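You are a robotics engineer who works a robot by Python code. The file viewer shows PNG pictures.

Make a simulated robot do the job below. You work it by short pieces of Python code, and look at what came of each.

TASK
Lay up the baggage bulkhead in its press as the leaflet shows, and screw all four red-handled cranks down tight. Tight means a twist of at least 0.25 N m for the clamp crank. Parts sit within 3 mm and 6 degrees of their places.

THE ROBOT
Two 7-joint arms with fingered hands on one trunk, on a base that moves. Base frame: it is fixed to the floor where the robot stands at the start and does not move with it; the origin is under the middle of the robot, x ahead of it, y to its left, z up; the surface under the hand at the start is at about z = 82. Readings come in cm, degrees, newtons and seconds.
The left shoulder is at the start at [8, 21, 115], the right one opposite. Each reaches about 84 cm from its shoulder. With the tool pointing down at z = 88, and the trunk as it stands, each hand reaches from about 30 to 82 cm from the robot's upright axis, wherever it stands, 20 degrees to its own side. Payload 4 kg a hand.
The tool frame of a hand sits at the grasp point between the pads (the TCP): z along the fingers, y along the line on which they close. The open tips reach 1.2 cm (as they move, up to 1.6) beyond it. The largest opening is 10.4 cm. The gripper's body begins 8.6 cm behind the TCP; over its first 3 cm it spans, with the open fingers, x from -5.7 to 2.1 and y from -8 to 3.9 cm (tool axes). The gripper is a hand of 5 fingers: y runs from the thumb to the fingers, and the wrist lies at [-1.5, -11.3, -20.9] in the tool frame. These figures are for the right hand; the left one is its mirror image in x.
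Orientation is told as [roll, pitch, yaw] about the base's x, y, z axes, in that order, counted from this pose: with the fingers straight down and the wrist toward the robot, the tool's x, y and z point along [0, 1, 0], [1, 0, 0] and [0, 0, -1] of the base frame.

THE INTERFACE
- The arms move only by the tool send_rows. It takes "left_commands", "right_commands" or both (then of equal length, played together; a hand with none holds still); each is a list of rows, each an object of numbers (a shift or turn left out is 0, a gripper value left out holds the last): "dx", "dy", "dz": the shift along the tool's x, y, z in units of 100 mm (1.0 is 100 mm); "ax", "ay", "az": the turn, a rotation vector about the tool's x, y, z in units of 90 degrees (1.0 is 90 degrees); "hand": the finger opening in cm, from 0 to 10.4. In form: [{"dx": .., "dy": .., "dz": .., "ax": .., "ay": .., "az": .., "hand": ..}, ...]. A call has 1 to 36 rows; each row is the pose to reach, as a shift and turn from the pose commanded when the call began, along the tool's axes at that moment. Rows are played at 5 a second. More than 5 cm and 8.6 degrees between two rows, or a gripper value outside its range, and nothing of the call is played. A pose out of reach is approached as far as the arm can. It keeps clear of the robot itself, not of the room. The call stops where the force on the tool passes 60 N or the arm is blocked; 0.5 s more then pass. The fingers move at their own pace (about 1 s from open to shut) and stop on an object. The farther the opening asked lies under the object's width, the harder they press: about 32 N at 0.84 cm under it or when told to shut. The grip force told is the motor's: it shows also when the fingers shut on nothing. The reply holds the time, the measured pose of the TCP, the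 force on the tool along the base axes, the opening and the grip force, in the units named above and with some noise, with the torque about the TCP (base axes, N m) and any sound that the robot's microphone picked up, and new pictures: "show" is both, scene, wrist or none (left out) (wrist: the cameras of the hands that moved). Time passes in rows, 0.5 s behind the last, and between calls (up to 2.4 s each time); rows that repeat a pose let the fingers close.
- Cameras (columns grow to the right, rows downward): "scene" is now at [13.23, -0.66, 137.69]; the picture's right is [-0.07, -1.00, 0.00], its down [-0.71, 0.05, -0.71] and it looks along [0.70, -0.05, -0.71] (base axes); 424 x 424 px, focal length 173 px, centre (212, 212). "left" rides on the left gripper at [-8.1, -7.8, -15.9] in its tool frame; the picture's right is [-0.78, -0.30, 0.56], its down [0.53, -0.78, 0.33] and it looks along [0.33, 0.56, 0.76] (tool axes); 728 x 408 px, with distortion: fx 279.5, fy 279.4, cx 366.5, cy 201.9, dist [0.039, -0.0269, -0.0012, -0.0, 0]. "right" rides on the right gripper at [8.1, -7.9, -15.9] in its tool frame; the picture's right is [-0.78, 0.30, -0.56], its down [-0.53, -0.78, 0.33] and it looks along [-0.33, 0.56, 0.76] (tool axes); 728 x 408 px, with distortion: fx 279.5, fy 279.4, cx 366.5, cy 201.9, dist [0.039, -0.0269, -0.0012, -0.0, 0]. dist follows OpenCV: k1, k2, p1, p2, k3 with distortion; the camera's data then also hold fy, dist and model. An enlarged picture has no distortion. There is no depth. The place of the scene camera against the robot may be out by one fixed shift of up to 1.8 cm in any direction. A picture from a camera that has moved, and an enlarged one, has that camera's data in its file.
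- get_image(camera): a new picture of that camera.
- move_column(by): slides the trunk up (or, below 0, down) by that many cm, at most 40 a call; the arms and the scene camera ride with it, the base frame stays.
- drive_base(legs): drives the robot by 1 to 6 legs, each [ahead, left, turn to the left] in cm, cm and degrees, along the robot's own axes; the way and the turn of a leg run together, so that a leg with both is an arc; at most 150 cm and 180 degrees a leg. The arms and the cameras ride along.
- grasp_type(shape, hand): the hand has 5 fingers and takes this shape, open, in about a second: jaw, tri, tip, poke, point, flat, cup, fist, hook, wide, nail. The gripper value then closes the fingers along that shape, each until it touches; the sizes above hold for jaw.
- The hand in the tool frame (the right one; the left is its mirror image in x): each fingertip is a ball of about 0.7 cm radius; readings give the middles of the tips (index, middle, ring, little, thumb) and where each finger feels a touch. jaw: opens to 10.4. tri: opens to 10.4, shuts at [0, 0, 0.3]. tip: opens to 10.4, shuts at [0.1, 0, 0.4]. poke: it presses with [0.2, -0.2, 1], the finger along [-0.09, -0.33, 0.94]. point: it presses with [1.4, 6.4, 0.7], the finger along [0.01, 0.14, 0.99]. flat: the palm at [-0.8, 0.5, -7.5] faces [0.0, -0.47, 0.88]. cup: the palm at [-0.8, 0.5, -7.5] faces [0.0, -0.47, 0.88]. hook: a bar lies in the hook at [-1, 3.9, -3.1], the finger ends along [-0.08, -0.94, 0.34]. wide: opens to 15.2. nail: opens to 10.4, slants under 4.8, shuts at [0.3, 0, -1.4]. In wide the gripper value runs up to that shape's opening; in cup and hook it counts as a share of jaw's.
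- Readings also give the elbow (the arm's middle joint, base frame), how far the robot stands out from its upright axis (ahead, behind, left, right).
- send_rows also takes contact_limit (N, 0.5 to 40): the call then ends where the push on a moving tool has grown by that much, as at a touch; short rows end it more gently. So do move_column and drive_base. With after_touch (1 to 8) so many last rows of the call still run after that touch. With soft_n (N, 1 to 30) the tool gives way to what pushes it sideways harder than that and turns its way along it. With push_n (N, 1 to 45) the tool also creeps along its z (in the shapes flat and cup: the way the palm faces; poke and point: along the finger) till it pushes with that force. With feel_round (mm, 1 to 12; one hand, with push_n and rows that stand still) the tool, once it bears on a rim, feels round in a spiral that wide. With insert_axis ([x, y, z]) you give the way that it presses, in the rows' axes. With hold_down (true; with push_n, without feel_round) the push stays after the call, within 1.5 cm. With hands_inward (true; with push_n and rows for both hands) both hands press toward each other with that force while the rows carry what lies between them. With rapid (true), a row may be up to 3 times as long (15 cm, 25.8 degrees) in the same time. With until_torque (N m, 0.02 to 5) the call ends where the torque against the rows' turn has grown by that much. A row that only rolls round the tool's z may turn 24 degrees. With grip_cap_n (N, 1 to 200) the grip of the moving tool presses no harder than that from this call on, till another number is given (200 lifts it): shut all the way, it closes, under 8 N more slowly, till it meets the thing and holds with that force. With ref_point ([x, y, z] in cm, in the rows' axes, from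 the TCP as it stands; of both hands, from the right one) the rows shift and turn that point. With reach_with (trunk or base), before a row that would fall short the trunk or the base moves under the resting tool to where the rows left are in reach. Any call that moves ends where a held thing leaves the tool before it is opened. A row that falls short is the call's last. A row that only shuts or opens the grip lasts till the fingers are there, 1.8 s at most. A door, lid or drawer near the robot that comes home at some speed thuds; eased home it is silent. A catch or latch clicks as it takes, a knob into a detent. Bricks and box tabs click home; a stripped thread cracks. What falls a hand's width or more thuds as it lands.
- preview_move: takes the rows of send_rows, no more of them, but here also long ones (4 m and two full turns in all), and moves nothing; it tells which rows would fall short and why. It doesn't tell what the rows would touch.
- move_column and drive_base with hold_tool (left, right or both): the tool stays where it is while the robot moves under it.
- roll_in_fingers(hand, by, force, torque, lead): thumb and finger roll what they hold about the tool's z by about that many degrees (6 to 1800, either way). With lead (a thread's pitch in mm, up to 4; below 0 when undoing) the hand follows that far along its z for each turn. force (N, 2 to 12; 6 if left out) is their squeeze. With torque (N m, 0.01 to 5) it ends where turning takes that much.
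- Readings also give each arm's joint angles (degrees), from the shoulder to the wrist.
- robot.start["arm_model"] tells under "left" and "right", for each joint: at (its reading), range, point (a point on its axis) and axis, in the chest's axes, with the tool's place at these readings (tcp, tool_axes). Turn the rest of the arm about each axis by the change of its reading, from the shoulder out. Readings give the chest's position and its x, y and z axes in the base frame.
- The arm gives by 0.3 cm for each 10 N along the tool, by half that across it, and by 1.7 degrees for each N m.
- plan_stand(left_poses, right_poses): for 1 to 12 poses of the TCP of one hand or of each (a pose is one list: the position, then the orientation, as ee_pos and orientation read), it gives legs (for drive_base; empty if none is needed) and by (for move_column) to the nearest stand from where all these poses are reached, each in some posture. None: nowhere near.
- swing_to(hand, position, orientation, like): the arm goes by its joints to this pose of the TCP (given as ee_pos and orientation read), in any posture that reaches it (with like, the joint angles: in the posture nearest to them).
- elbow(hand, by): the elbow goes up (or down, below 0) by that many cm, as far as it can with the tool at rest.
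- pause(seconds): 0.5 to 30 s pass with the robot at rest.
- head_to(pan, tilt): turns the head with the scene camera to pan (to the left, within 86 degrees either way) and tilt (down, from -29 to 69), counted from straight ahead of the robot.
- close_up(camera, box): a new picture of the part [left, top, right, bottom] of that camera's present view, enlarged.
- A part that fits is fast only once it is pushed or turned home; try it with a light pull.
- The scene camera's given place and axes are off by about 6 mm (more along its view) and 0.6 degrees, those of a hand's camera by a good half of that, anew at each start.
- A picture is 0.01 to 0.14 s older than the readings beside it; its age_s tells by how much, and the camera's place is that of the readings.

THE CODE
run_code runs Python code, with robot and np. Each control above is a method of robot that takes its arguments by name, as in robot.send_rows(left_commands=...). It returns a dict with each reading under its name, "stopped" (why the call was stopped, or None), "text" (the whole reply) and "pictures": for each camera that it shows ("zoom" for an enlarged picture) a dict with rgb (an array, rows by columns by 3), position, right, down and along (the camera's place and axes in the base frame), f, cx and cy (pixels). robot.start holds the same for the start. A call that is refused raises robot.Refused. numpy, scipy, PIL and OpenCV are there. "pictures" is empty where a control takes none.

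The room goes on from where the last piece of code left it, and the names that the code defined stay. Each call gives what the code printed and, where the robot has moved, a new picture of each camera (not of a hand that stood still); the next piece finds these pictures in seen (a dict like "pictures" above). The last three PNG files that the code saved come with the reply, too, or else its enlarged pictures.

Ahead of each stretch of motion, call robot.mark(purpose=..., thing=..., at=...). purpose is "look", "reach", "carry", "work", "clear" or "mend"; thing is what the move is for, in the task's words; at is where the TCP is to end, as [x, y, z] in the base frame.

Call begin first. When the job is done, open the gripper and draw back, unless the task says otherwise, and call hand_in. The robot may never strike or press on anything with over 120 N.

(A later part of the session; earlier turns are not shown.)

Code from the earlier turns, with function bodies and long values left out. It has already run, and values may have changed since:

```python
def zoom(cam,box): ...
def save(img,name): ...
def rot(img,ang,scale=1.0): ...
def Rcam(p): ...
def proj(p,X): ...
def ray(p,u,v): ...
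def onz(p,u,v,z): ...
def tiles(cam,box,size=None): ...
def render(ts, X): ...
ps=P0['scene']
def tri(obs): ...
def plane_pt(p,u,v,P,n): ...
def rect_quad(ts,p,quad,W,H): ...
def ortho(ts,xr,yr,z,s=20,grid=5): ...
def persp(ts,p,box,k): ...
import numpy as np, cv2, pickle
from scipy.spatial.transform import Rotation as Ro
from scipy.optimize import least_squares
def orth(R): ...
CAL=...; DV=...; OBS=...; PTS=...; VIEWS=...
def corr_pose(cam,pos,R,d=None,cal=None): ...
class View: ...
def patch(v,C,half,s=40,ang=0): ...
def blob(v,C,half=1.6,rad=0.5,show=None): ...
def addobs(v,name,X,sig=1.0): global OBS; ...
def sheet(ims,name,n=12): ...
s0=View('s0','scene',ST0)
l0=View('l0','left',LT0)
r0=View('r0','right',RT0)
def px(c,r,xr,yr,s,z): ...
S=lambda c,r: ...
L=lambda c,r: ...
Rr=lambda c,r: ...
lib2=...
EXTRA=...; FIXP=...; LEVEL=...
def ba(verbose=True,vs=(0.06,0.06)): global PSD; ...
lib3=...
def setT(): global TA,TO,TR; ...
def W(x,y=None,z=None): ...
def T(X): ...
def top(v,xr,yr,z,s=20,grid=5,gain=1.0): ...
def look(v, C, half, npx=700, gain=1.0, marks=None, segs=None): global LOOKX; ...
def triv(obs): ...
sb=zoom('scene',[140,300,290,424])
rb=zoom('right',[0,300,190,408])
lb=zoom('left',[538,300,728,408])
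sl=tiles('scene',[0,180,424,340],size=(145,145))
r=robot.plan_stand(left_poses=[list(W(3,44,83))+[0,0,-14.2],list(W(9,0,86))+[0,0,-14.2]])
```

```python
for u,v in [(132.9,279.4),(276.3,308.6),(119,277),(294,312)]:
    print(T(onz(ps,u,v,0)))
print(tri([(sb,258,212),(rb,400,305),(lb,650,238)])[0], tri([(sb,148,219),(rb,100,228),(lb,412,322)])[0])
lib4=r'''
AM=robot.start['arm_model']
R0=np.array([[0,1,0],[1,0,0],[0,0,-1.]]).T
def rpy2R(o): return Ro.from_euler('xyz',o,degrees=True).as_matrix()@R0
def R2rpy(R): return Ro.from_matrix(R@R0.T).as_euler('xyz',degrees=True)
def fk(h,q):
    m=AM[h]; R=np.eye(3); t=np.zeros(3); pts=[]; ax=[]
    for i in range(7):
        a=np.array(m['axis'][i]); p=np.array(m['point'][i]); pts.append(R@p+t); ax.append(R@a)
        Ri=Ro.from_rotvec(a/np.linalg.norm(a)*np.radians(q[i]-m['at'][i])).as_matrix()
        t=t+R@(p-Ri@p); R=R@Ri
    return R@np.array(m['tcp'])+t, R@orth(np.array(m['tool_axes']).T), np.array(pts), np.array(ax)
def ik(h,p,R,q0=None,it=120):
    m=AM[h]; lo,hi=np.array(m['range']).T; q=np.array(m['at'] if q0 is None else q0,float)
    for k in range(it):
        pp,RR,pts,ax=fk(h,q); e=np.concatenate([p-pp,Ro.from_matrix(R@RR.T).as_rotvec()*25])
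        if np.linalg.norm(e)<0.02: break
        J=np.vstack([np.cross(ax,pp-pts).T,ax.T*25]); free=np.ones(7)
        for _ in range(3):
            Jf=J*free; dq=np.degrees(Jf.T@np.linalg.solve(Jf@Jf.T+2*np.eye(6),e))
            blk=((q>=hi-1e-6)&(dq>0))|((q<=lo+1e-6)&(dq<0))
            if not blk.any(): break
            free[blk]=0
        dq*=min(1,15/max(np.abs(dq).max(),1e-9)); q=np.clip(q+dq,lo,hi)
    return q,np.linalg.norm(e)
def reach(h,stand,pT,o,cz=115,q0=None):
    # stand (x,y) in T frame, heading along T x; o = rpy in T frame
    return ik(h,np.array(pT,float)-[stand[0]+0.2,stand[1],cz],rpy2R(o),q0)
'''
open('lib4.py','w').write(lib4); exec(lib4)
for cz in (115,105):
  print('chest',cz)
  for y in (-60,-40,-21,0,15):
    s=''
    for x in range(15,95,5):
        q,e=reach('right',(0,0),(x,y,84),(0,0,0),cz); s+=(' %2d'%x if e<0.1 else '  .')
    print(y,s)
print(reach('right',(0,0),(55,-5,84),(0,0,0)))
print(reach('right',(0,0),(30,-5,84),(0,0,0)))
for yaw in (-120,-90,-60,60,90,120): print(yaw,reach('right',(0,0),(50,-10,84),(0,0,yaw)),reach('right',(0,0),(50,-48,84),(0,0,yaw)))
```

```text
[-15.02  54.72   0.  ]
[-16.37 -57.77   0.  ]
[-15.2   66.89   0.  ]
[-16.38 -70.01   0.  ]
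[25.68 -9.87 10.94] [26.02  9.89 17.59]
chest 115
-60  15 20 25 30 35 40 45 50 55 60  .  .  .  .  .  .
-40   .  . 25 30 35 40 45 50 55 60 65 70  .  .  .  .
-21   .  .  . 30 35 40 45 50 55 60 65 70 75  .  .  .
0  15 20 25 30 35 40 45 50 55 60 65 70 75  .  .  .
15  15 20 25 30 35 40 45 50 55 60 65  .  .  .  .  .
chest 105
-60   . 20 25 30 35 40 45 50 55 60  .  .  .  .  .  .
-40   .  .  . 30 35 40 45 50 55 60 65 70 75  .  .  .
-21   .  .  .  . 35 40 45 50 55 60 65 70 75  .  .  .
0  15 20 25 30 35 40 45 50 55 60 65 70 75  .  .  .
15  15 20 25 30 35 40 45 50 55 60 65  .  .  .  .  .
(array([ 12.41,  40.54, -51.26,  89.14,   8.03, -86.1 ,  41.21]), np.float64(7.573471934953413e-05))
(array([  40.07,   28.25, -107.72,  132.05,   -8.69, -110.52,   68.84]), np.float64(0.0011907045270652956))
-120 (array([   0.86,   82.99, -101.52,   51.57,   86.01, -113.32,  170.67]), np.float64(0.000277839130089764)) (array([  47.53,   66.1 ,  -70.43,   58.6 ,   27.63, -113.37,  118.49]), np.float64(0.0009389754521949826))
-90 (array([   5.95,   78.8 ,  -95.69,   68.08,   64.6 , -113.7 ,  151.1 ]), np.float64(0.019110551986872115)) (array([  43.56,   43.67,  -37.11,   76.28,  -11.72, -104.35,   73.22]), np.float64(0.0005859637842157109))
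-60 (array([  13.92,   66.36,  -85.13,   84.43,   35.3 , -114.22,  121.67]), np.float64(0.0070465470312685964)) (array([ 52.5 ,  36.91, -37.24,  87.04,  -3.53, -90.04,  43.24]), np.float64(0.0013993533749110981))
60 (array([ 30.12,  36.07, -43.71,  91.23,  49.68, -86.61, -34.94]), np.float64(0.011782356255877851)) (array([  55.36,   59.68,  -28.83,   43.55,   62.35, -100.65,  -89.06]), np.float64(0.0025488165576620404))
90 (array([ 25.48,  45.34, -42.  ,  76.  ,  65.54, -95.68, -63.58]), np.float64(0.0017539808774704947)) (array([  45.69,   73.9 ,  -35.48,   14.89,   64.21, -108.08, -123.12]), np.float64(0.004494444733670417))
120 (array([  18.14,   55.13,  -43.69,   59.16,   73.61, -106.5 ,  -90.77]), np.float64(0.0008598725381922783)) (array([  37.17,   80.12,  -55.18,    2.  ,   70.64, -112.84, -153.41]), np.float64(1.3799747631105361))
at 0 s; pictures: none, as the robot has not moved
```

```python
lib5=r'''
if 'ST' not in globals(): ST=dict(robot.start)
def upd(r,quiet=False):
    global ST
    for k,v in r.items():
        if k!='pictures': ST[k]=v
    if r.get('stopped'): print('STOPPED:',r['stopped'])
    return r
def base_leg(xT,yT,head=0.0):
    x,y,h=ST['robot x, y, heading']; G=W(xT,yT,0); th=np.radians(TA+head-h); a=np.radians(h)
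    d=np.array([[np.cos(a),np.sin(a)],[-np.sin(a),np.cos(a)]])@(G[:2]-[x,y])
    if abs(th)>1e-4:
        V=np.array([[np.sin(th),-(1-np.cos(th))],[1-np.cos(th),np.sin(th)]])/th; d=np.linalg.solve(V,d)
    return [float(d[0]),float(d[1]),float(np.degrees(th))]
def stand():
    x,y,h=ST['robot x, y, heading']; return np.r_[T([x,y,0])[:2],h-TA]
def pose(h): return np.array(ST[h+'_ee_pos'],float), rpy2R(ST[h+'_orientation'])
def poseT(h):
    p,R=pose(h); return T(p),TR.T@R
def rep(h):
    p,R=poseT(h)
    print(h,'T',p,'rpy',R2rpy(R),'F',np.array(ST[h+'_force'])@TR,'tq',np.array(ST[h+'_wrist_torque'])@TR,'open',ST[h+'_opening'],'grip',ST[h+'_gripper_force'],'q',ST[h+'_joint angles'],'elb',T(ST[h+'_elbow']))
def mark(purpose,thing,atT): robot.mark(purpose=purpose,thing=thing,at=[round(float(v),1) for v in W(atT)])
'''
open('lib5.py','w').write(lib5); exec(lib5)
leg=base_leg(-45,0); print(leg)
mark('reach','lower skin',(10,27,111))
r=upd(robot.drive_base(legs=[leg])); print(r['text']); print(stand())
```

```text
[33.0773977032804, 17.821259920570803, -14.213123310608164]
time: 3.0
left_ee_pos: [95.15, 25.9, 111.22]
left_orientation: [0.0, 0.3, -14.4]
left_force: [1.0, 0.6, 0.0]
left_wrist_torque: [-0.02, 0.0, 0.02]
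left_opening: 10.41
left_gripper_force: 0.2
left_shape: jaw
left_fingertips: [[-0.62, 5.83, 0.26], [1.02, 5.85, 0.37], [2.84, 6.09, 0.01], [4.25, 5.71, -1.98], [0.06, -5.89, 0.16]]
left_joint angles: [31.2, 75.6, -25.6, 88.7, 38.3, -115.5, 15.5]
left_elbow: [74.66, 40.94, 105.7]
right_ee_pos: [82.31, -22.15, 108.48]
right_orientation: [0.0, 0.2, -14.3]
right_force: [-0.3, -0.2, -0.3]
right_wrist_torque: [-0.07, -0.02, -0.04]
right_opening: 10.33
right_gripper_force: 0.1
right_shape: jaw
right_fingertips: [[0.57, 5.84, 0.32], [-1.14, 5.99, 0.38], [-2.79, 5.92, 0.06], [-4.3, 5.65, -1.83], [0.06, -5.9, 0.24]]
right_joint angles: [27.5, 70.9, -28.2, 93.9, 35.1, -115.5, 20.5]
right_elbow: [57.62, -28.0, 103.32]
trunk travel left (down, up): [-52.5, 31.5]
robot x, y, heading: [34.86, 13.73, -14.3]
stands out: [62.8, 27.0, 43.5, 41.6]
chest position: [35.4, 13.46, 114.96]
chest axes: [[0.9685, -0.249, -0.0038], [0.249, 0.9685, -0.0004], [0.0038, -0.0006, 1.0]]
head pan, tilt: [-3.9, 44.9]
[-45.37   0.29  -0.09]
at 3 s; pictures: scene, right, left
```

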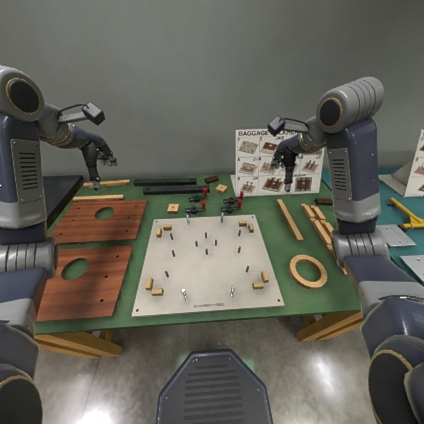

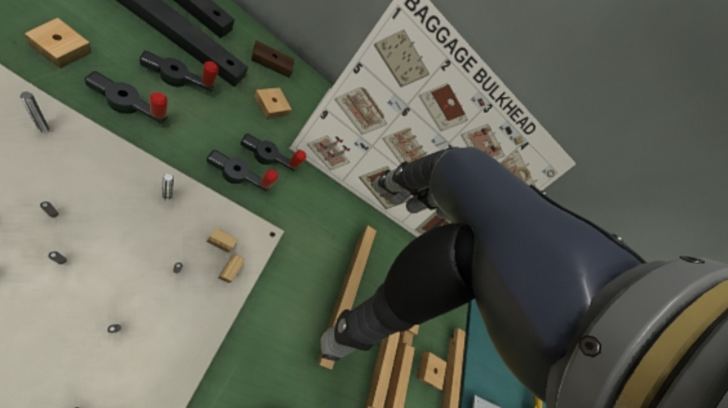

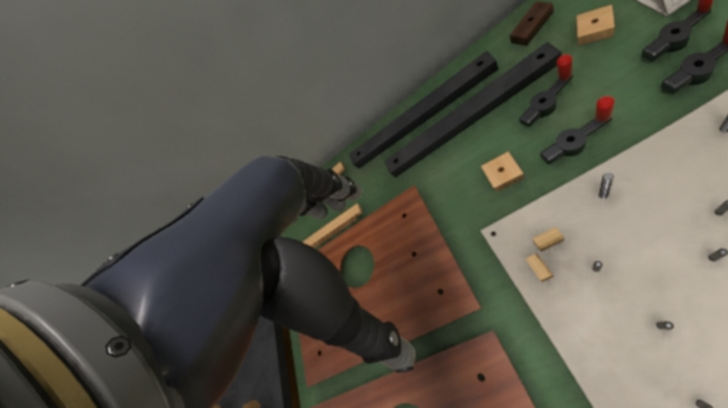

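```python
lib6=r'''
if 'RAD' not in globals(): RAD={}; GONE=set()
def radof(n):
    if n in RAD: return RAD[n]
    return {'sc':0.41,'ck':0.52,'br':0.55}.get(n[:2],0.465)
def visible(v,X,m=12):
    for t in v.ts():
        if (X-t['position'])@t['along']<=1: return False
        u,w=proj(t,X); h,wd=t['rgb'].shape[:2]
        if m<u<wd-m and m<w<h-m: return True
    return False
def auto(v,names=None,half=1.0,sh=None,tol=0.12):
    got=[]
    for n in (names if names is not None else list(PTS)):
        if n in GONE or n.startswith('_') or not visible(v,PTS[n]): continue
        s=[]
        try: b=blob(v,PTS[n],half=half,rad=radof(n),show=s)
        except Exception as e: b=None
        if b is None or abs(b[1]-2*radof(n))>tol: continue
        addobs(v,n,b[0]); got.append((n,T(b[0])-T(PTS[n])))
        if sh is not None:
            cv2.putText(s[0],v.name+' '+n,(2,11),0,0.4,(0,255,255),1); sh.append(s[0])
    print(v.name,' '.join('%s(%.2f,%.2f)'%(n,d[0],d[1]) for n,d in got))
def drop(vn,*ns):
    global OBS
    OBS=[o for o in OBS if not(o[0]==vn and o[1] in ns)]
def snap(name,cam,box=None):
    if box is None: box=[0,0,424,424] if cam=='scene' else [0,0,728,408]
    return View(name,cam,tiles(cam,box))
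'''
open('lib6.py','w').write(lib6); exec(lib6)
s1=snap('s1','scene',[25,165,375,330]); l1=snap('l1','left',[290,0,728,408]); r1=snap('r1','right',[0,0,480,408])
sh=[]
for v in (s1,l1,r1): auto(v,sh=sh,half=1.3)
sheet(sh,'a.png')
save(top(s1,(-22,58),(-68,68),83.4,s=12),'b.png')
```

```text
s1 scFL(-0.37,0.01) scBL(-0.40,-0.00) scFR(-0.38,0.01) scBR(-0.38,0.01) A1(-0.36,0.01) A2(-0.36,0.00) A3(-0.37,-0.00) B1(-0.37,0.00) B2(-0.38,-0.01) B3(-0.40,0.00) B4(-0.36,-0.01) B5(-0.38,-0.03) B6(-0.40,-0.03) lb1(-0.40,-0.00) lb2(-0.38,0.00) ck1(-0.40,-0.00) ck2(-0.39,0.00) ck3(-0.39,0.01) ck4(-0.38,0.01) db1(-0.40,0.01)
l1 scBL(-0.43,-0.19) A3(-0.35,-0.15) B1(-0.35,-0.18) B2(-0.36,-0.20) B3(-0.37,-0.22) B4(-0.28,-0.15) lb1(-0.43,-0.21) lb2(-0.45,-0.29) ck1(-0.46,-0.23) ck2(-0.45,-0.25) ck3(-0.50,-0.21) ck4(-0.49,-0.23)
r1 scBR(-0.49,-0.04) lb1(-0.49,-0.11) lb2(-0.53,-0.08) lb3(-0.49,0.04) ck1(-0.49,-0.10) ck2(-0.49,-0.10) ck3(-0.50,-0.07) ck4(-0.50,-0.06)
at 3 s; pictures: a.png, b.png
```

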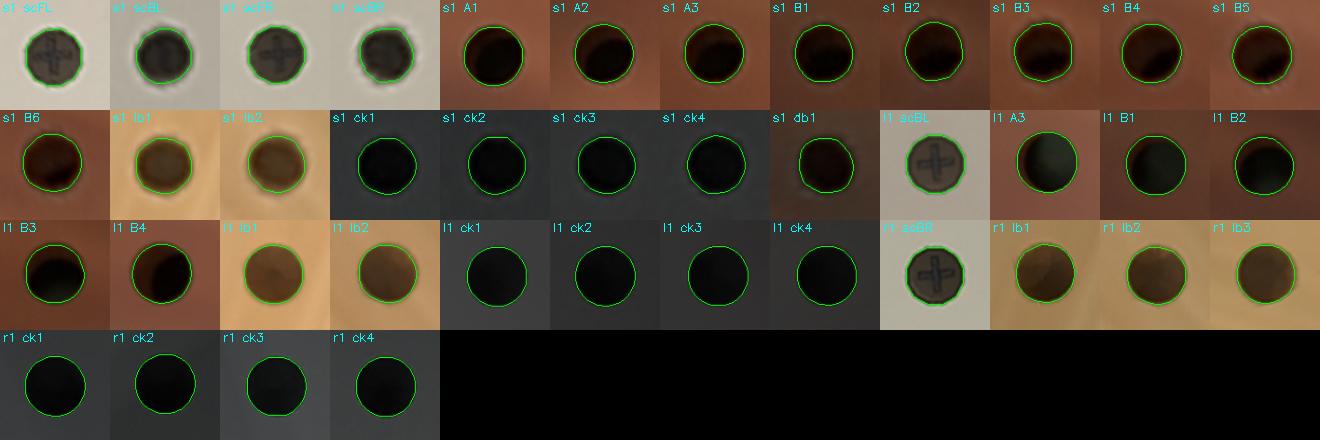

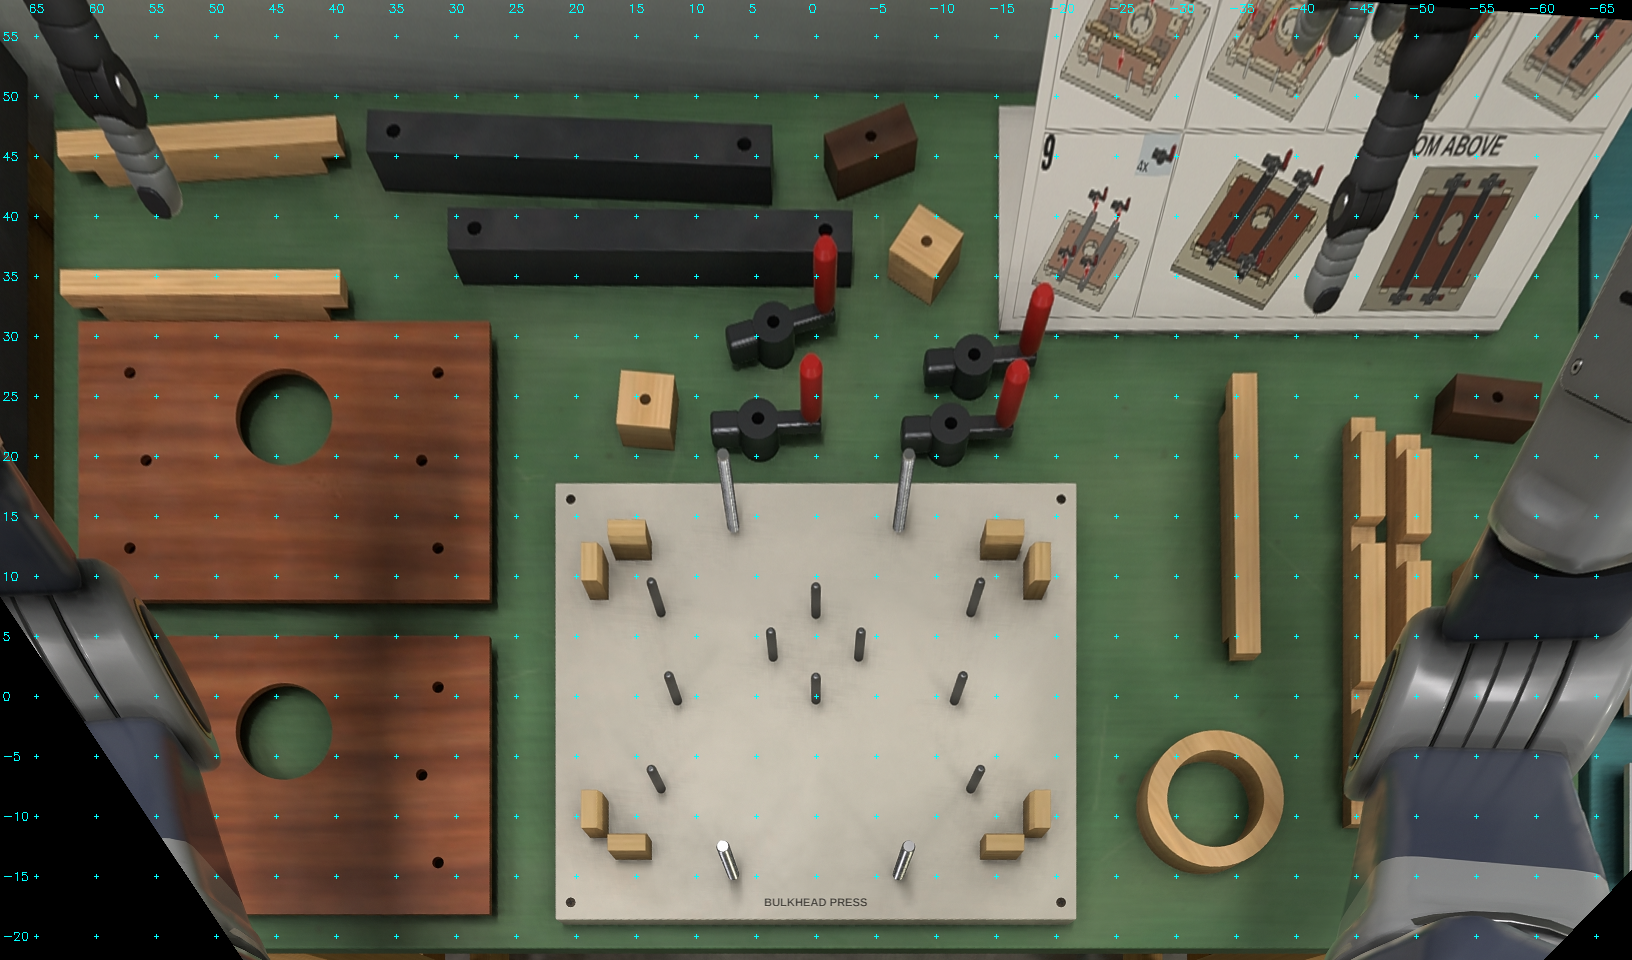

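```python
sh=[]
for n,c,r_ in [('db2',870,135),('br1a',474,228),('br1b',825,229),('br2a',393,130),('br2b',744,143)]:
    C=W(58-r_/12,68-c/12,83.4); b=blob(s1,C,half=0.8,rad=radof(n),show=sh); print(n,T(b[0]),b[1]); addobs(s1,n,b[0])
LEVEL['bars']=['br1a','br1b','br2a','br2b']
for v in (s0,l0,r0,l1,r1): auto(v,['db2']+LEVEL['bars'],half=1.5,sh=sh,tol=0.15)
sheet(sh,'a.png')
```

```text
db2 [46.66 -4.57 83.4 ] 0.8902761462589228
br1a [38.97 28.46 83.4 ] 1.1589942707777277
br1b [38.85 -0.79 83.4 ] 1.0829566435280829
br2a [47.08 35.22 83.4 ] 1.1340070282773886
br2b [45.97  5.98 83.4 ] 1.1502643581240894
s0 db2(0.46,0.02) br1a(0.75,0.21) br2a(0.75,0.22) br2b(0.76,0.21)
l0 br1a(0.67,-0.00) br2a(0.70,0.02)
r0 db2(0.38,0.03) br1b(0.47,0.34)
l1 db2(-0.06,-0.36) br1a(-0.26,-0.43) br1b(-0.40,-0.55) br2a(-0.18,-0.41) br2b(-0.28,-0.55)
r1 db2(-0.20,-0.06) br1b(-0.44,0.09) br2b(-0.35,0.13)
at 3 s; pictures: a.png
```

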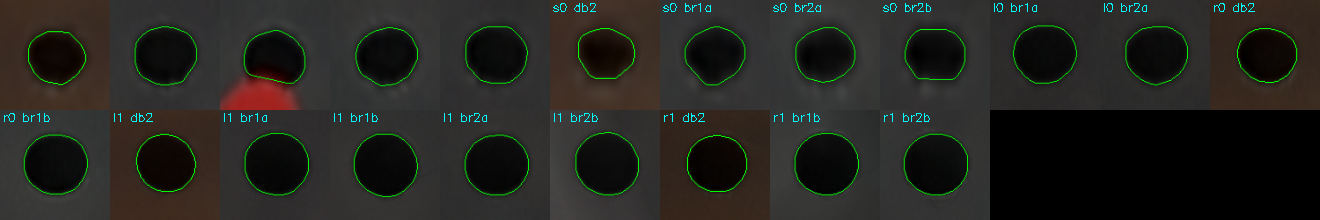

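```python
drop('s1','br1b')
ba(); setT(); print(TO,TA)
for n in PTS: print(n,T(PTS[n]),PSD.get(n))
print(stand())
```

```text
cost 10.3 nobs 104
scene [-0.38  0.73 -0.68  0.11  0.6   0.22] +- [0.21 0.22 0.21 0.07 0.1  0.1 ]
left [ 0.1  -0.34  0.02 -0.12 -0.1  -0.08] +- [0.2  0.23 0.19 0.1  0.08 0.11]
right [-0.27 -0.04 -0.13 -0.08  0.07  0.5 ] +- [0.2  0.17 0.18 0.08 0.09 0.11]
l0 14 rms mm 0.07 worst br1a 0.14 dv [ 0.02 -0.03 -0.04 -0.07 -0.01 -0.06]
l1 17 rms mm 0.06 worst db2 0.15 dv [-0.01  0.01  0.04  0.06  0.    0.06]
r0 10 rms mm 0.08 worst br1b 0.15 dv [-0.04  0.01  0.01  0.01  0.02  0.01]
r1 11 rms mm 0.06 worst db2 0.14 dv [ 0.02 -0.01 -0.02 -0.01 -0.01  0.01]
s0 28 rms mm 0.07 worst B6 0.20 dv [-0.04 -0.01  0.01 -0.    0.01 -0.  ]
s1 24 rms mm 0.06 worst B4 0.12 dv [ 0.04  0.01 -0.01  0.   -0.01  0.  ]
[78.35  2.35  0.  ] -14.156035285247949
scFL [-16.6   20.21  83.85] [0.22 0.24 0.22]
scBL [16.6  20.2  83.85] [0.22 0.24 0.22]
scFR [-16.6  -20.21  83.85] [0.17 0.18 0.22]
scBR [ 16.6  -20.21  83.85] [0.17 0.18 0.22]
A1 [-13.25  31.26  83.63] [0.23 0.26 0.22]
A2 [-5.99 32.61 83.63] [0.23 0.26 0.22]
A3 [ 1.24 31.25 83.64] [0.23 0.25 0.22]
A4 [-13.26  56.76  83.63] [0.28 0.31 0.22]
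A5 [-6.   55.41 83.63] [0.28 0.31 0.22]
B1 [12.74 31.25 83.63] [0.23 0.26 0.22]
B2 [19.98 32.6  83.63] [0.23 0.26 0.22]
B3 [27.23 31.24 83.63] [0.24 0.26 0.22]
B4 [12.74 56.75 83.63] [0.27 0.31 0.22]
B5 [19.99 55.39 83.63] [0.28 0.31 0.22]
B6 [27.23 56.73 83.63] [0.29 0.31 0.22]
lb1 [24.73 14.04 83.94] [0.21 0.23 0.22]
lb2 [37.7  -9.1  83.94] [0.2  0.21 0.22]
lb3 [  9.69 -56.2   83.94] [0.16 0.16 0.22]
lb4 [ -9.54 -57.93  83.94] [0.16 0.16 0.22]
ck1 [23.06  4.76 84.05] [0.2  0.22 0.22]
ck2 [30.97  3.5  84.05] [0.21 0.22 0.22]
ck3 [ 22.65 -11.08  84.05] [0.18 0.19 0.22]
ck4 [ 28.29 -12.99  84.05] [0.19 0.2  0.22]
db1 [ 24.9  -56.06  83.94] [0.17 0.18 0.22]
db2 [46.34 -4.52 83.95] [0.22 0.22 0.22]
br1a [38.11 27.81 84.45] [0.25 0.26 0.22]
br1b [37.93 -0.79 84.45] [0.21 0.22 0.22]
br2a [46.02 34.41 84.45] [0.27 0.28 0.22]
br2b [44.94  5.83 84.45] [0.23 0.23 0.22]
[-44.95   0.4   -0.14]
at 3 s; pictures: none, as the robot has not moved
```

```python
ZB=83.85
save(top(s1,(-19,22),(-23,23),ZB,s=26,grid=2),'a.png')
save(top(s1,(-19,10),(25,63),83.63,s=30,grid=2),'b.png')
save(np.hstack([look(l0,W(-17.6,27,83.5),3,500),look(s0,W(-17.6,27,83.5),3,500),look(l0,W(-18,21.5,83),3,500)]),'c.png')
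```

```text
at 3 s; pictures: a.png, b.png, c.png
```

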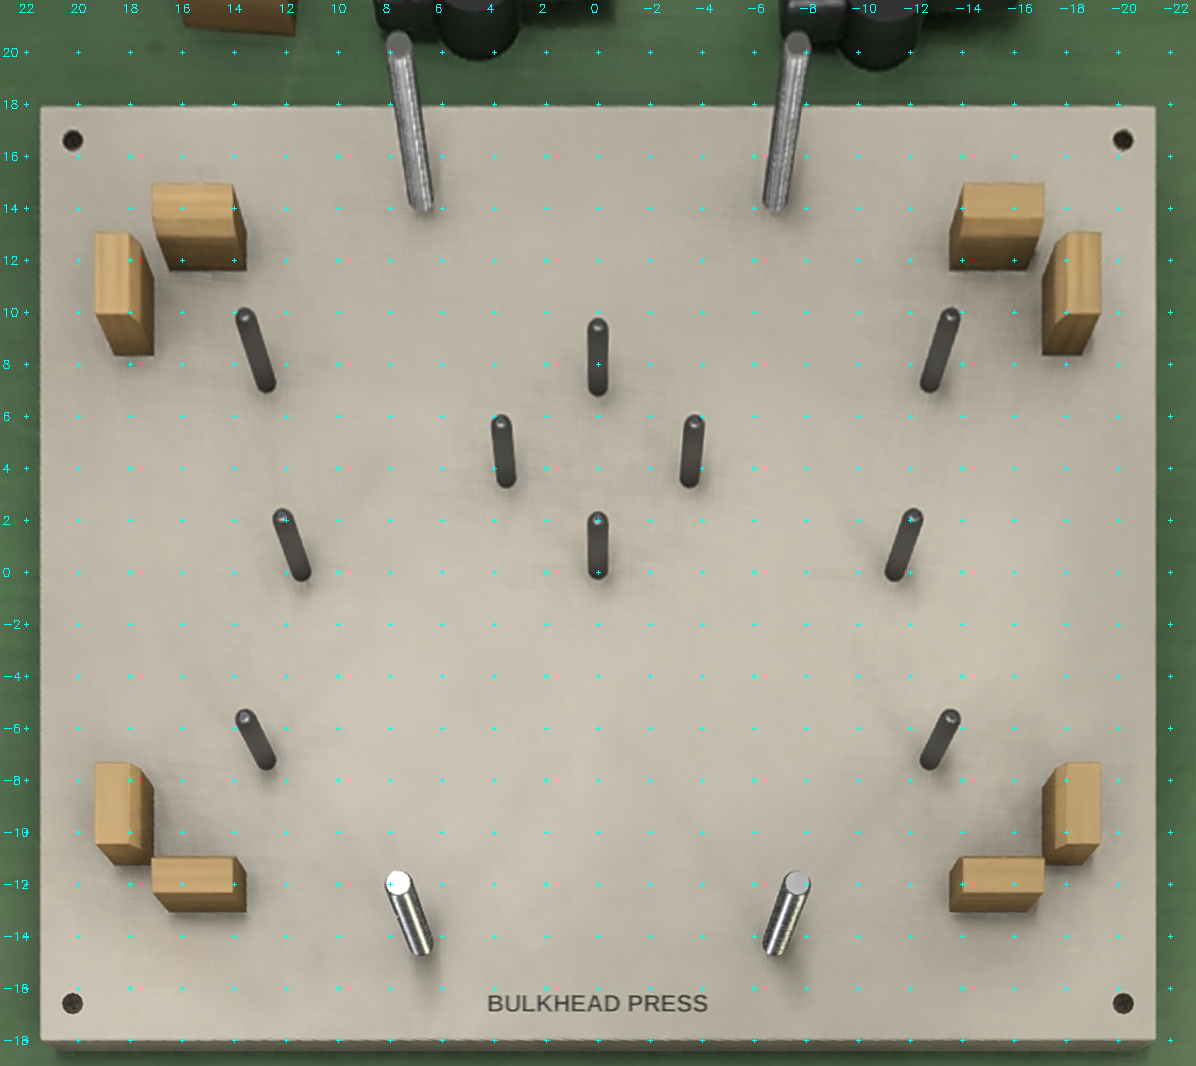

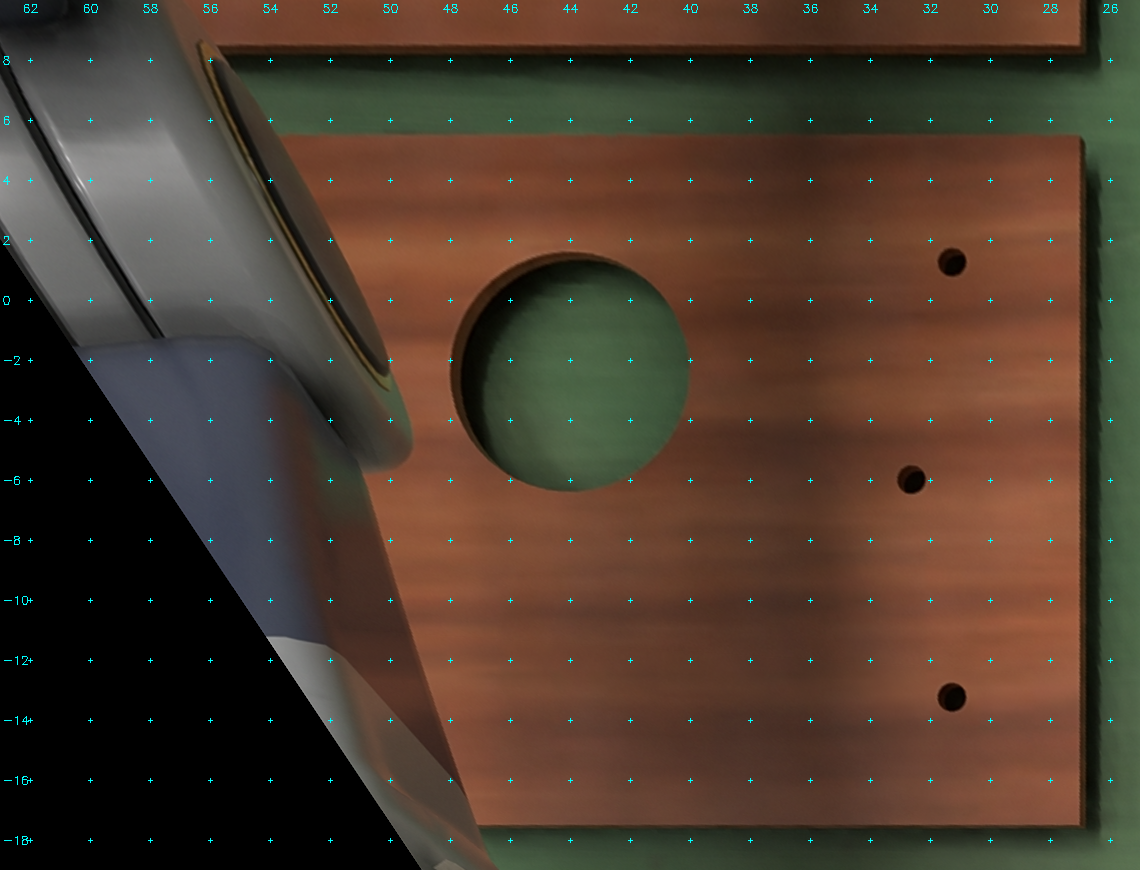

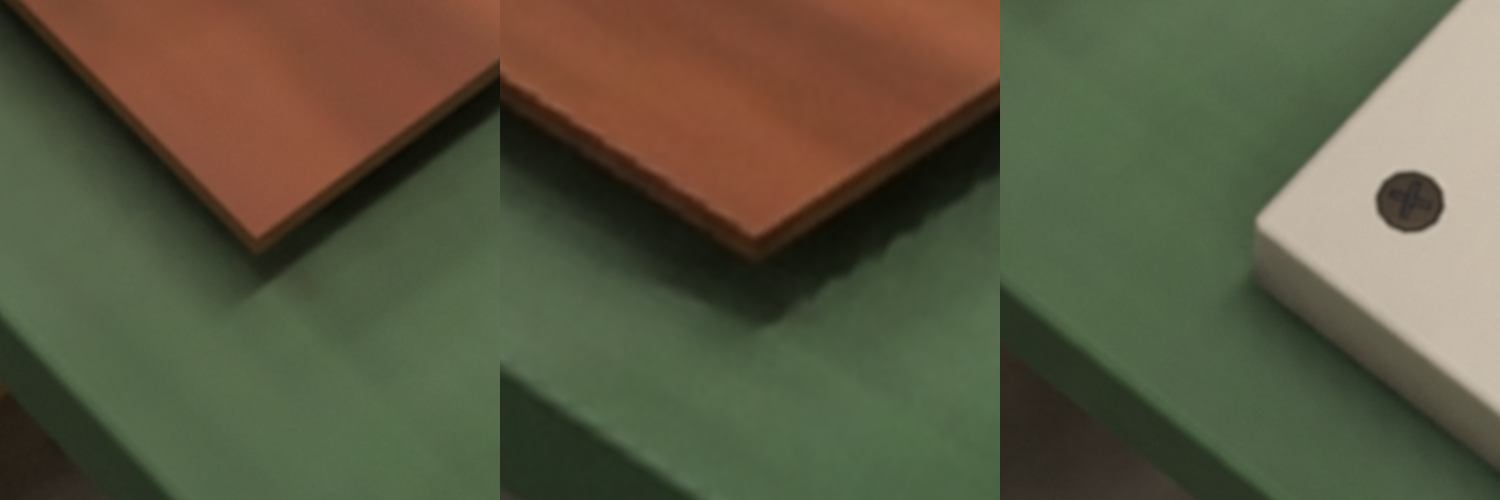

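```python
lib7=r'''
def Rof(o): return np.array(o,float) if np.ndim(o)==2 else rpy2R(o)
def plan(h,wps,v=4.0,w=7.5,rc=4.0,acc=1.6,vend=None):
    # wps: list of (posT, rpyT or matrix or None, hand or None); returns list of (p,R,hand) in T frame at 5 Hz
    p0,Rs=poseT(h); P=[p0]; Rr=[Rs]; H=[HAND.get(h,ST[h+'_opening'])]
    for p,o,g in wps:
        P.append(P[-1] if p is None else np.array(p,float)); Rr.append(Rr[-1] if o is None else Rof(o)); H.append(H[-1] if g is None else g)
    rv=[Ro.from_matrix(Rr[i+1]@Rr[i].T).as_rotvec() for i in range(len(P)-1)]
    L=np.array([max(np.linalg.norm(P[i+1]-P[i]),np.degrees(np.linalg.norm(rv[i]))*v/w,abs(H[i+1]-H[i])*0.6,1e-3) for i in range(len(P)-1)])
    S=np.r_[0,np.cumsum(L)]
    def frac(s):
        f=np.clip((s-S[:-1])/L,0,1)
        for k in range(1,len(P)-1):
            r=min(rc,L[k-1]*0.5,L[k]*0.5)
            if abs(s-S[k])<r:
                t=(s-S[k]+r)/(2*r); f[k-1]=1-r*(1-t)**2/L[k-1]; f[k]=r*t*t/L[k]
        return f
    def at(s):
        f=frac(s); p=P[0]+sum(f[i]*(P[i+1]-P[i]) for i in range(len(f))); R=Rr[0]
        for i in range(len(f)): R=Ro.from_rotvec(rv[i]*f[i]).as_matrix()@R
        return p,R,H[0]+sum(f[i]*(H[i+1]-H[i]) for i in range(len(f)))
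    tot=S[-1]; ss=np.linspace(0,tot,400)
    vv=np.minimum(v,np.minimum(np.sqrt(2*acc*ss+0.02),np.sqrt(2*acc*0.6*(tot-ss)+0.02)))
    tt=np.r_[0,np.cumsum(np.diff(ss)/((vv[1:]+vv[:-1])/2))]; n=max(1,int(np.ceil(tt[-1])))
    return [at(np.interp(tt[-1]*k/n,tt,ss)) for k in range(1,n+1)]
if 'HAND' not in globals(): HAND={}
def torows(h,path,ref=None,hand=True):
    p0,Rs=poseT(h) if ref is None else ref; rows=[]
    for p,R,g in path:
        d=Rs.T@(p-p0)/10; a=np.degrees(Ro.from_matrix(Rs.T@R).as_rotvec())/90
        row=dict(dx=float(d[0]),dy=float(d[1]),dz=float(d[2]),ax=float(a[0]),ay=float(a[1]),az=float(a[2]))
        if hand and g is not None: row['hand']=float(np.clip(g,0,15.2))
        rows.append(row)
    return rows
def play(paths,preview=False,**kw):
    n=max(len(p) for p in paths.values())
    paths={h:list(p)+[p[-1]]*(n-len(p)) for h,p in paths.items()}
    if preview:
        r=robot.preview_move(**{h+'_commands':torows(h,p[:36] if n<=36 else [p[int(round(i))] for i in np.linspace(0,n-1,36)]) for h,p in paths.items()}); print(n,'rows:',r['text']); return r
    ref={h:None for h in paths}; k=0
    nch=int(np.ceil(n/36)); sz=int(np.ceil(n/nch))
    while k<n:
        a={}
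        for h,p in paths.items():
            const=all(g is None or (h in HAND and abs(g-HAND[h])<1e-6) for _,_,g in p[k:k+sz])
            a[h+'_commands']=torows(h,p[k:k+sz],ref[h],hand=not const)
        r=upd(robot.send_rows(**a,**kw))
        for h,p in paths.items():
            e=p[min(k+sz,n)-1]; ref[h]=(e[0],e[1])
            if e[2] is not None: HAND[h]=e[2]
        k+=sz
        if r['stopped']: break
    extra=[l for l in r['text'].split('\n') if not any(l.startswith(s) for s in ('time','left_','right_','trunk travel','robot x','stands out','chest ','head pan'))]
    if extra: print('|',' / '.join(extra))
    for h in paths: rep(h)
    return r
def go(h,wps,preview=False,v=4.0,w=7.5,rc=4.0,acc=1.6,**kw): return play({h:plan(h,wps,v,w,rc,acc)},preview,**kw)
def tips(h):
    p,R=poseT(h); return p+np.array(ST[h+'_fingertips'])@R.T
def shape(h,s):
    r=upd(robot.grasp_type(shape=s,hand=h)); HAND[h]=ST[h+'_opening']; print(ST[h+'_fingertips'],ST[h+'_opening']); return r
'''
open('lib7.py','w').write(lib7); exec(lib7)
# grasp line on the skin (skin frame): rim contact at -25 deg, closing direction -12.5 deg
a=np.radians(-25); c1=np.array([3.62+4*np.cos(a),4*np.sin(a)]); c2=np.array([11.5,c1[1]+(11.5-c1[0])*np.tan(a/2)])
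GS=(c1+c2)/2; print(c1,c2,GS,np.linalg.norm(c2-c1))
gA=np.array([-6+GS[0],44+GS[1],84.2])
go('left',[(gA+[0,0,5],(0,0,-12.5),5.6)],preview=True)
mark('reach','lower skin',gA)
shape('left','tri')
go('left',[(gA+[0,0,5],(0,0,-12.5),5.6)])
print(ST['left_fingertips']); print(tips('left'))
```

```text
[ 7.25 -1.69] [11.5  -2.63] [ 9.37 -2.16] 4.358072573096903
10 rows: every row is in reach
left fingertips at the last pose, as now bent (base frame): [[96.6, 38.9, 89.0], [97.4, 40.4, 88.9], [98.3, 41.8, 89.3], [98.7, 43.3, 91.2], [86.4, 44.7, 89.0]]
[[-0.85, 5.79, 0.28], [0.9, 5.93, 0.44], [2.57, -0.72, -5.28], [3.64, -1.0, -5.59], [0.06, -5.89, 0.16]] 10.2
| left joints allow a turn about the tool's z of: [150.0, -90.0]
left T [ 3.29 41.66 89.31] rpy [ -0.2   -0.1  -12.54] F [-0.07 -0.53 -1.  ] tq [0.03 0.02 0.  ] open 5.52 grip 0.0 q [71.2, 44.4, -44.1, 93.7, 51.8, -89.2, -22.7] elb [-31.49  40.65  92.45]
[[-0.83, 3.44, 0.37], [0.92, 3.51, 0.48], [2.49, -0.7, -5.65], [3.69, -0.88, -6.12], [-0.03, -3.5, 0.3]]
[[ 6.47 40.1  88.95]
 [ 6.92 41.79 88.83]
 [ 3.14 44.26 94.95]
 [ 3.23 45.47 95.42]
 [-0.13 42.39 89.  ]]
at 7 s; pictures: scene, left
```

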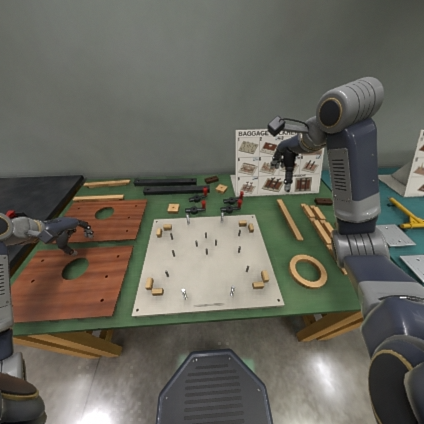

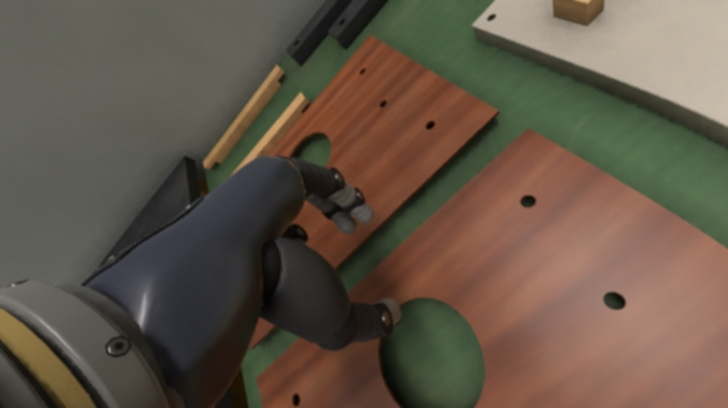

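```python
l2=snap('l2','left',[240,0,728,408]); s2=snap('s2','scene',[5,195,290,330])
sh=[]
auto(l2,sh=sh); 
b=blob(s2,W(1.25,56.75,83.63),half=0.8,rad=0.465); addobs(s2,'A6',b[0])
auto(s2,sh=sh); auto(l2,['A6'],sh=sh)
sheet(sh,'a.png')
ba(); setT(); print(TO,TA)
tp=W(tips('left'))
save(np.hstack([look(l2,tp[[0,1,4]].mean(0),6,700,marks=tp[[0,1,4]],gain=1.5),look(s2,tp[[0,1,4]].mean(0),6,700,marks=tp[[0,1,4]],gain=1.5)]),'b.png')
for n in ['A1','A2','A3','A4','A6','scFL']: print(n,T(PTS[n]),PSD[n])
```

```text
l2 scBL(-0.09,-0.02) A2(-0.04,-0.06) A3(-0.04,-0.05) B1(-0.07,-0.04) B2(-0.08,-0.04) B3(-0.10,-0.03) br1a(-0.17,-0.02) br2a(-0.20,-0.04)
s2 scFL(0.01,0.04) scBL(0.02,0.04) scFR(0.01,0.04) scBR(0.02,0.04) A1(0.01,0.05) A2(0.01,0.04) A3(0.03,0.05) A5(0.02,0.05) B1(0.02,0.05) B2(0.03,0.05) B3(0.04,0.05) B6(0.03,0.06) lb1(0.02,0.05) ck1(0.01,0.04) ck2(0.02,0.05) ck3(0.02,0.04) ck4(0.02,0.04) db1(0.01,0.03) A6(-0.00,-0.00)
l2 A6(-0.07,-0.14)
cost 11.3 nobs 132
scene [-0.35  0.8  -0.72  0.11  0.62  0.24] +- [0.17 0.19 0.19 0.06 0.08 0.08]
left [ 0.1  -0.25 -0.01 -0.13 -0.07 -0.04] +- [0.17 0.19 0.18 0.07 0.07 0.09]
right [-0.3   0.01 -0.16 -0.1   0.08  0.52] +- [0.17 0.15 0.17 0.08 0.08 0.09]
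l0 14 rms mm 0.08 worst br1a 0.16 dv [ 0.04 -0.03 -0.03 -0.06 -0.02 -0.06]
l1 17 rms mm 0.07 worst db2 0.16 dv [-0.    0.01  0.04  0.08  0.    0.06]
l2 9 rms mm 0.03 worst B3 0.07 dv [-0.03  0.01 -0.   -0.02  0.01  0.  ]
r0 10 rms mm 0.08 worst br1b 0.15 dv [-0.04  0.02  0.01  0.01  0.02  0.01]
r1 11 rms mm 0.07 worst db2 0.14 dv [ 0.02 -0.02 -0.02 -0.01 -0.01  0.01]
s0 28 rms mm 0.08 worst B6 0.19 dv [-0.04 -0.01  0.01 -0.    0.02 -0.  ]
s1 24 rms mm 0.05 worst B4 0.11 dv [ 0.03  0.01 -0.01 -0.   -0.    0.  ]
s2 19 rms mm 0.04 worst ck2 0.07 dv [ 0.02  0.   -0.    0.   -0.01  0.  ]
[78.29  2.38  0.  ] -14.119525631278918
A1 [-13.26  31.27  83.62] [0.18 0.19 0.2 ]
A2 [-6.   32.61 83.63] [0.18 0.19 0.2 ]
A3 [ 1.25 31.26 83.63] [0.17 0.18 0.2 ]
A4 [-13.26  56.77  83.62] [0.22 0.23 0.2 ]
A6 [ 1.25 56.76 83.62] [0.21 0.22 0.2 ]
scFL [-16.6   20.21  83.83] [0.17 0.18 0.2 ]
at 7 s; pictures: a.png, b.png
```

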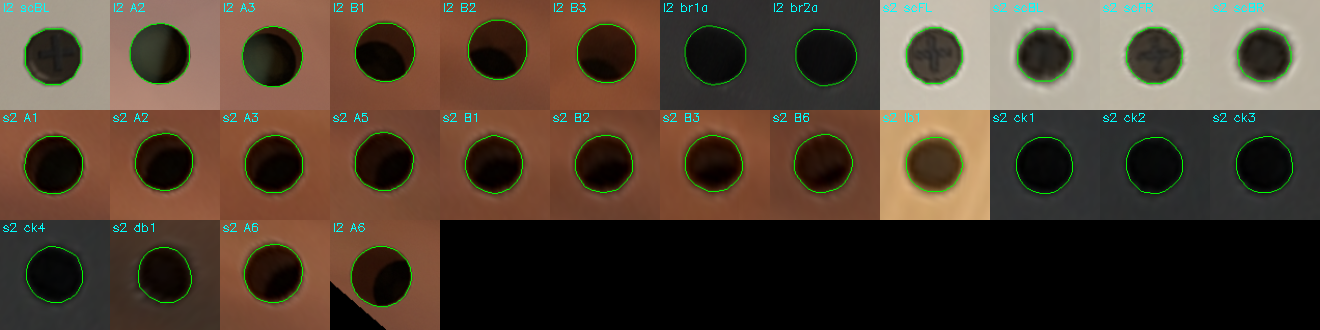

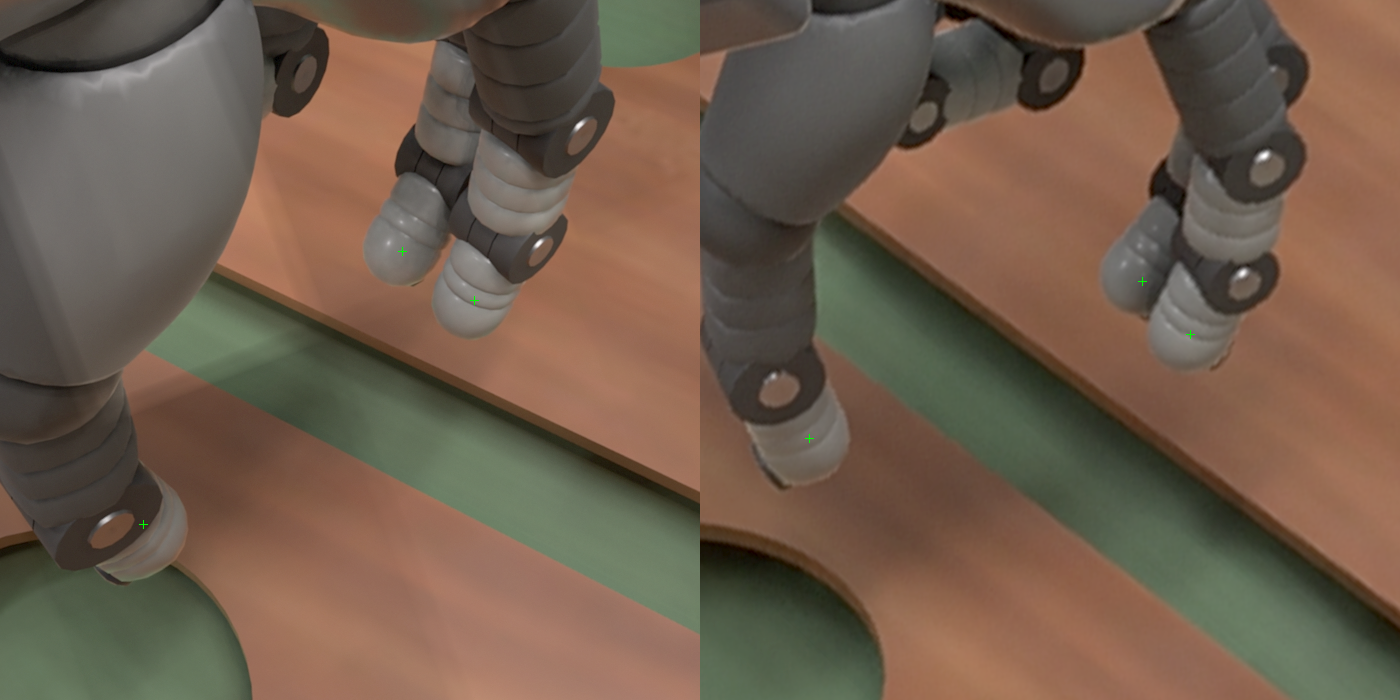

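```python
ims=look(l2,tp[[0,1,4]].mean(0),6,700); 
for n,c,i in [('_t1',(472,298),0),('_t2',(402,247),1)]:
    addobs(l2,n,LOOKX(*c),4.0); PTS[n]=tp[i].copy(); FIXP[n]=(tp[i].copy(),0.07)
ims=look(s2,tp[[0,1,4]].mean(0),6,700); 
for n,c,i in [('_t1',(489,333),0),('_t2',(440,276),1),('_t3',(106,440),4)]:
    addobs(s2,n,LOOKX(*c),2.0); PTS[n]=tp[i].copy(); FIXP[n]=(tp[i].copy(),0.07)
ba(); setT(); print(TO,TA,T(PTS['A3']),PSD['A3'],T(PTS['scFL']))
zs=PTS['A3'][2]
gA=np.array([-6+GS[0]+0.08,44+GS[1],zs-0.2+0.36])
mark('reach','lower skin',gA)
r=go('left',[(gA,(0,0,-12.5),None)],v=1.5,contact_limit=5)
print(tips('left'))
```

```text
cost 12.1 nobs 137
scene [-0.34  0.81 -0.7   0.11  0.62  0.24] +- [0.12 0.09 0.11 0.06 0.07 0.07]
left [ 0.13 -0.26  0.   -0.13 -0.07 -0.05] +- [0.07 0.07 0.12 0.07 0.06 0.08]
right [-0.3   0.02 -0.13 -0.1   0.08  0.52] +- [0.11 0.09 0.1  0.07 0.08 0.08]
l0 14 rms mm 0.08 worst br1a 0.16 dv [ 0.04 -0.03 -0.03 -0.06 -0.02 -0.06]
l1 17 rms mm 0.07 worst db2 0.16 dv [0.   0.01 0.04 0.08 0.   0.05]
l2 11 rms mm 0.06 worst _t2 0.17 dv [-0.03  0.   -0.   -0.02  0.01  0.  ]
r0 10 rms mm 0.08 worst br1b 0.15 dv [-0.04  0.02  0.01  0.01  0.02  0.01]
r1 11 rms mm 0.06 worst db2 0.14 dv [ 0.02 -0.01 -0.02 -0.01 -0.01  0.01]
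s0 28 rms mm 0.08 worst B6 0.19 dv [-0.05 -0.01  0.01 -0.    0.02 -0.  ]
s1 24 rms mm 0.05 worst B4 0.11 dv [ 0.03  0.01 -0.01 -0.   -0.    0.  ]
s2 22 rms mm 0.09 worst _t2 0.27 dv [ 0.02  0.    0.    0.01 -0.01  0.  ]
[78.29  2.36  0.  ] -14.12264195804206 [ 1.25 31.25 83.6 ] [0.08 0.06 0.1 ] [-16.6   20.21  83.81]
| left joints allow a turn about the tool's z of: [150.0, -110.0]
left T [ 3.29 41.98 83.72] rpy [  0.3    0.1  -12.68] F [0.05 0.63 0.4 ] tq [0.02 0.01 0.04] open 5.52 grip 0.1 q [72.7, 37.2, -46.3, 90.8, 47.4, -82.9, -28.9] elb [-32.84  38.03  90.35]
[[ 6.46 40.42 83.34]
 [ 6.91 42.11 83.24]
 [ 3.16 44.53 89.38]
 [ 3.24 45.74 89.86]
 [-0.13 42.72 83.43]]
at 10 s; pictures: scene, left
```

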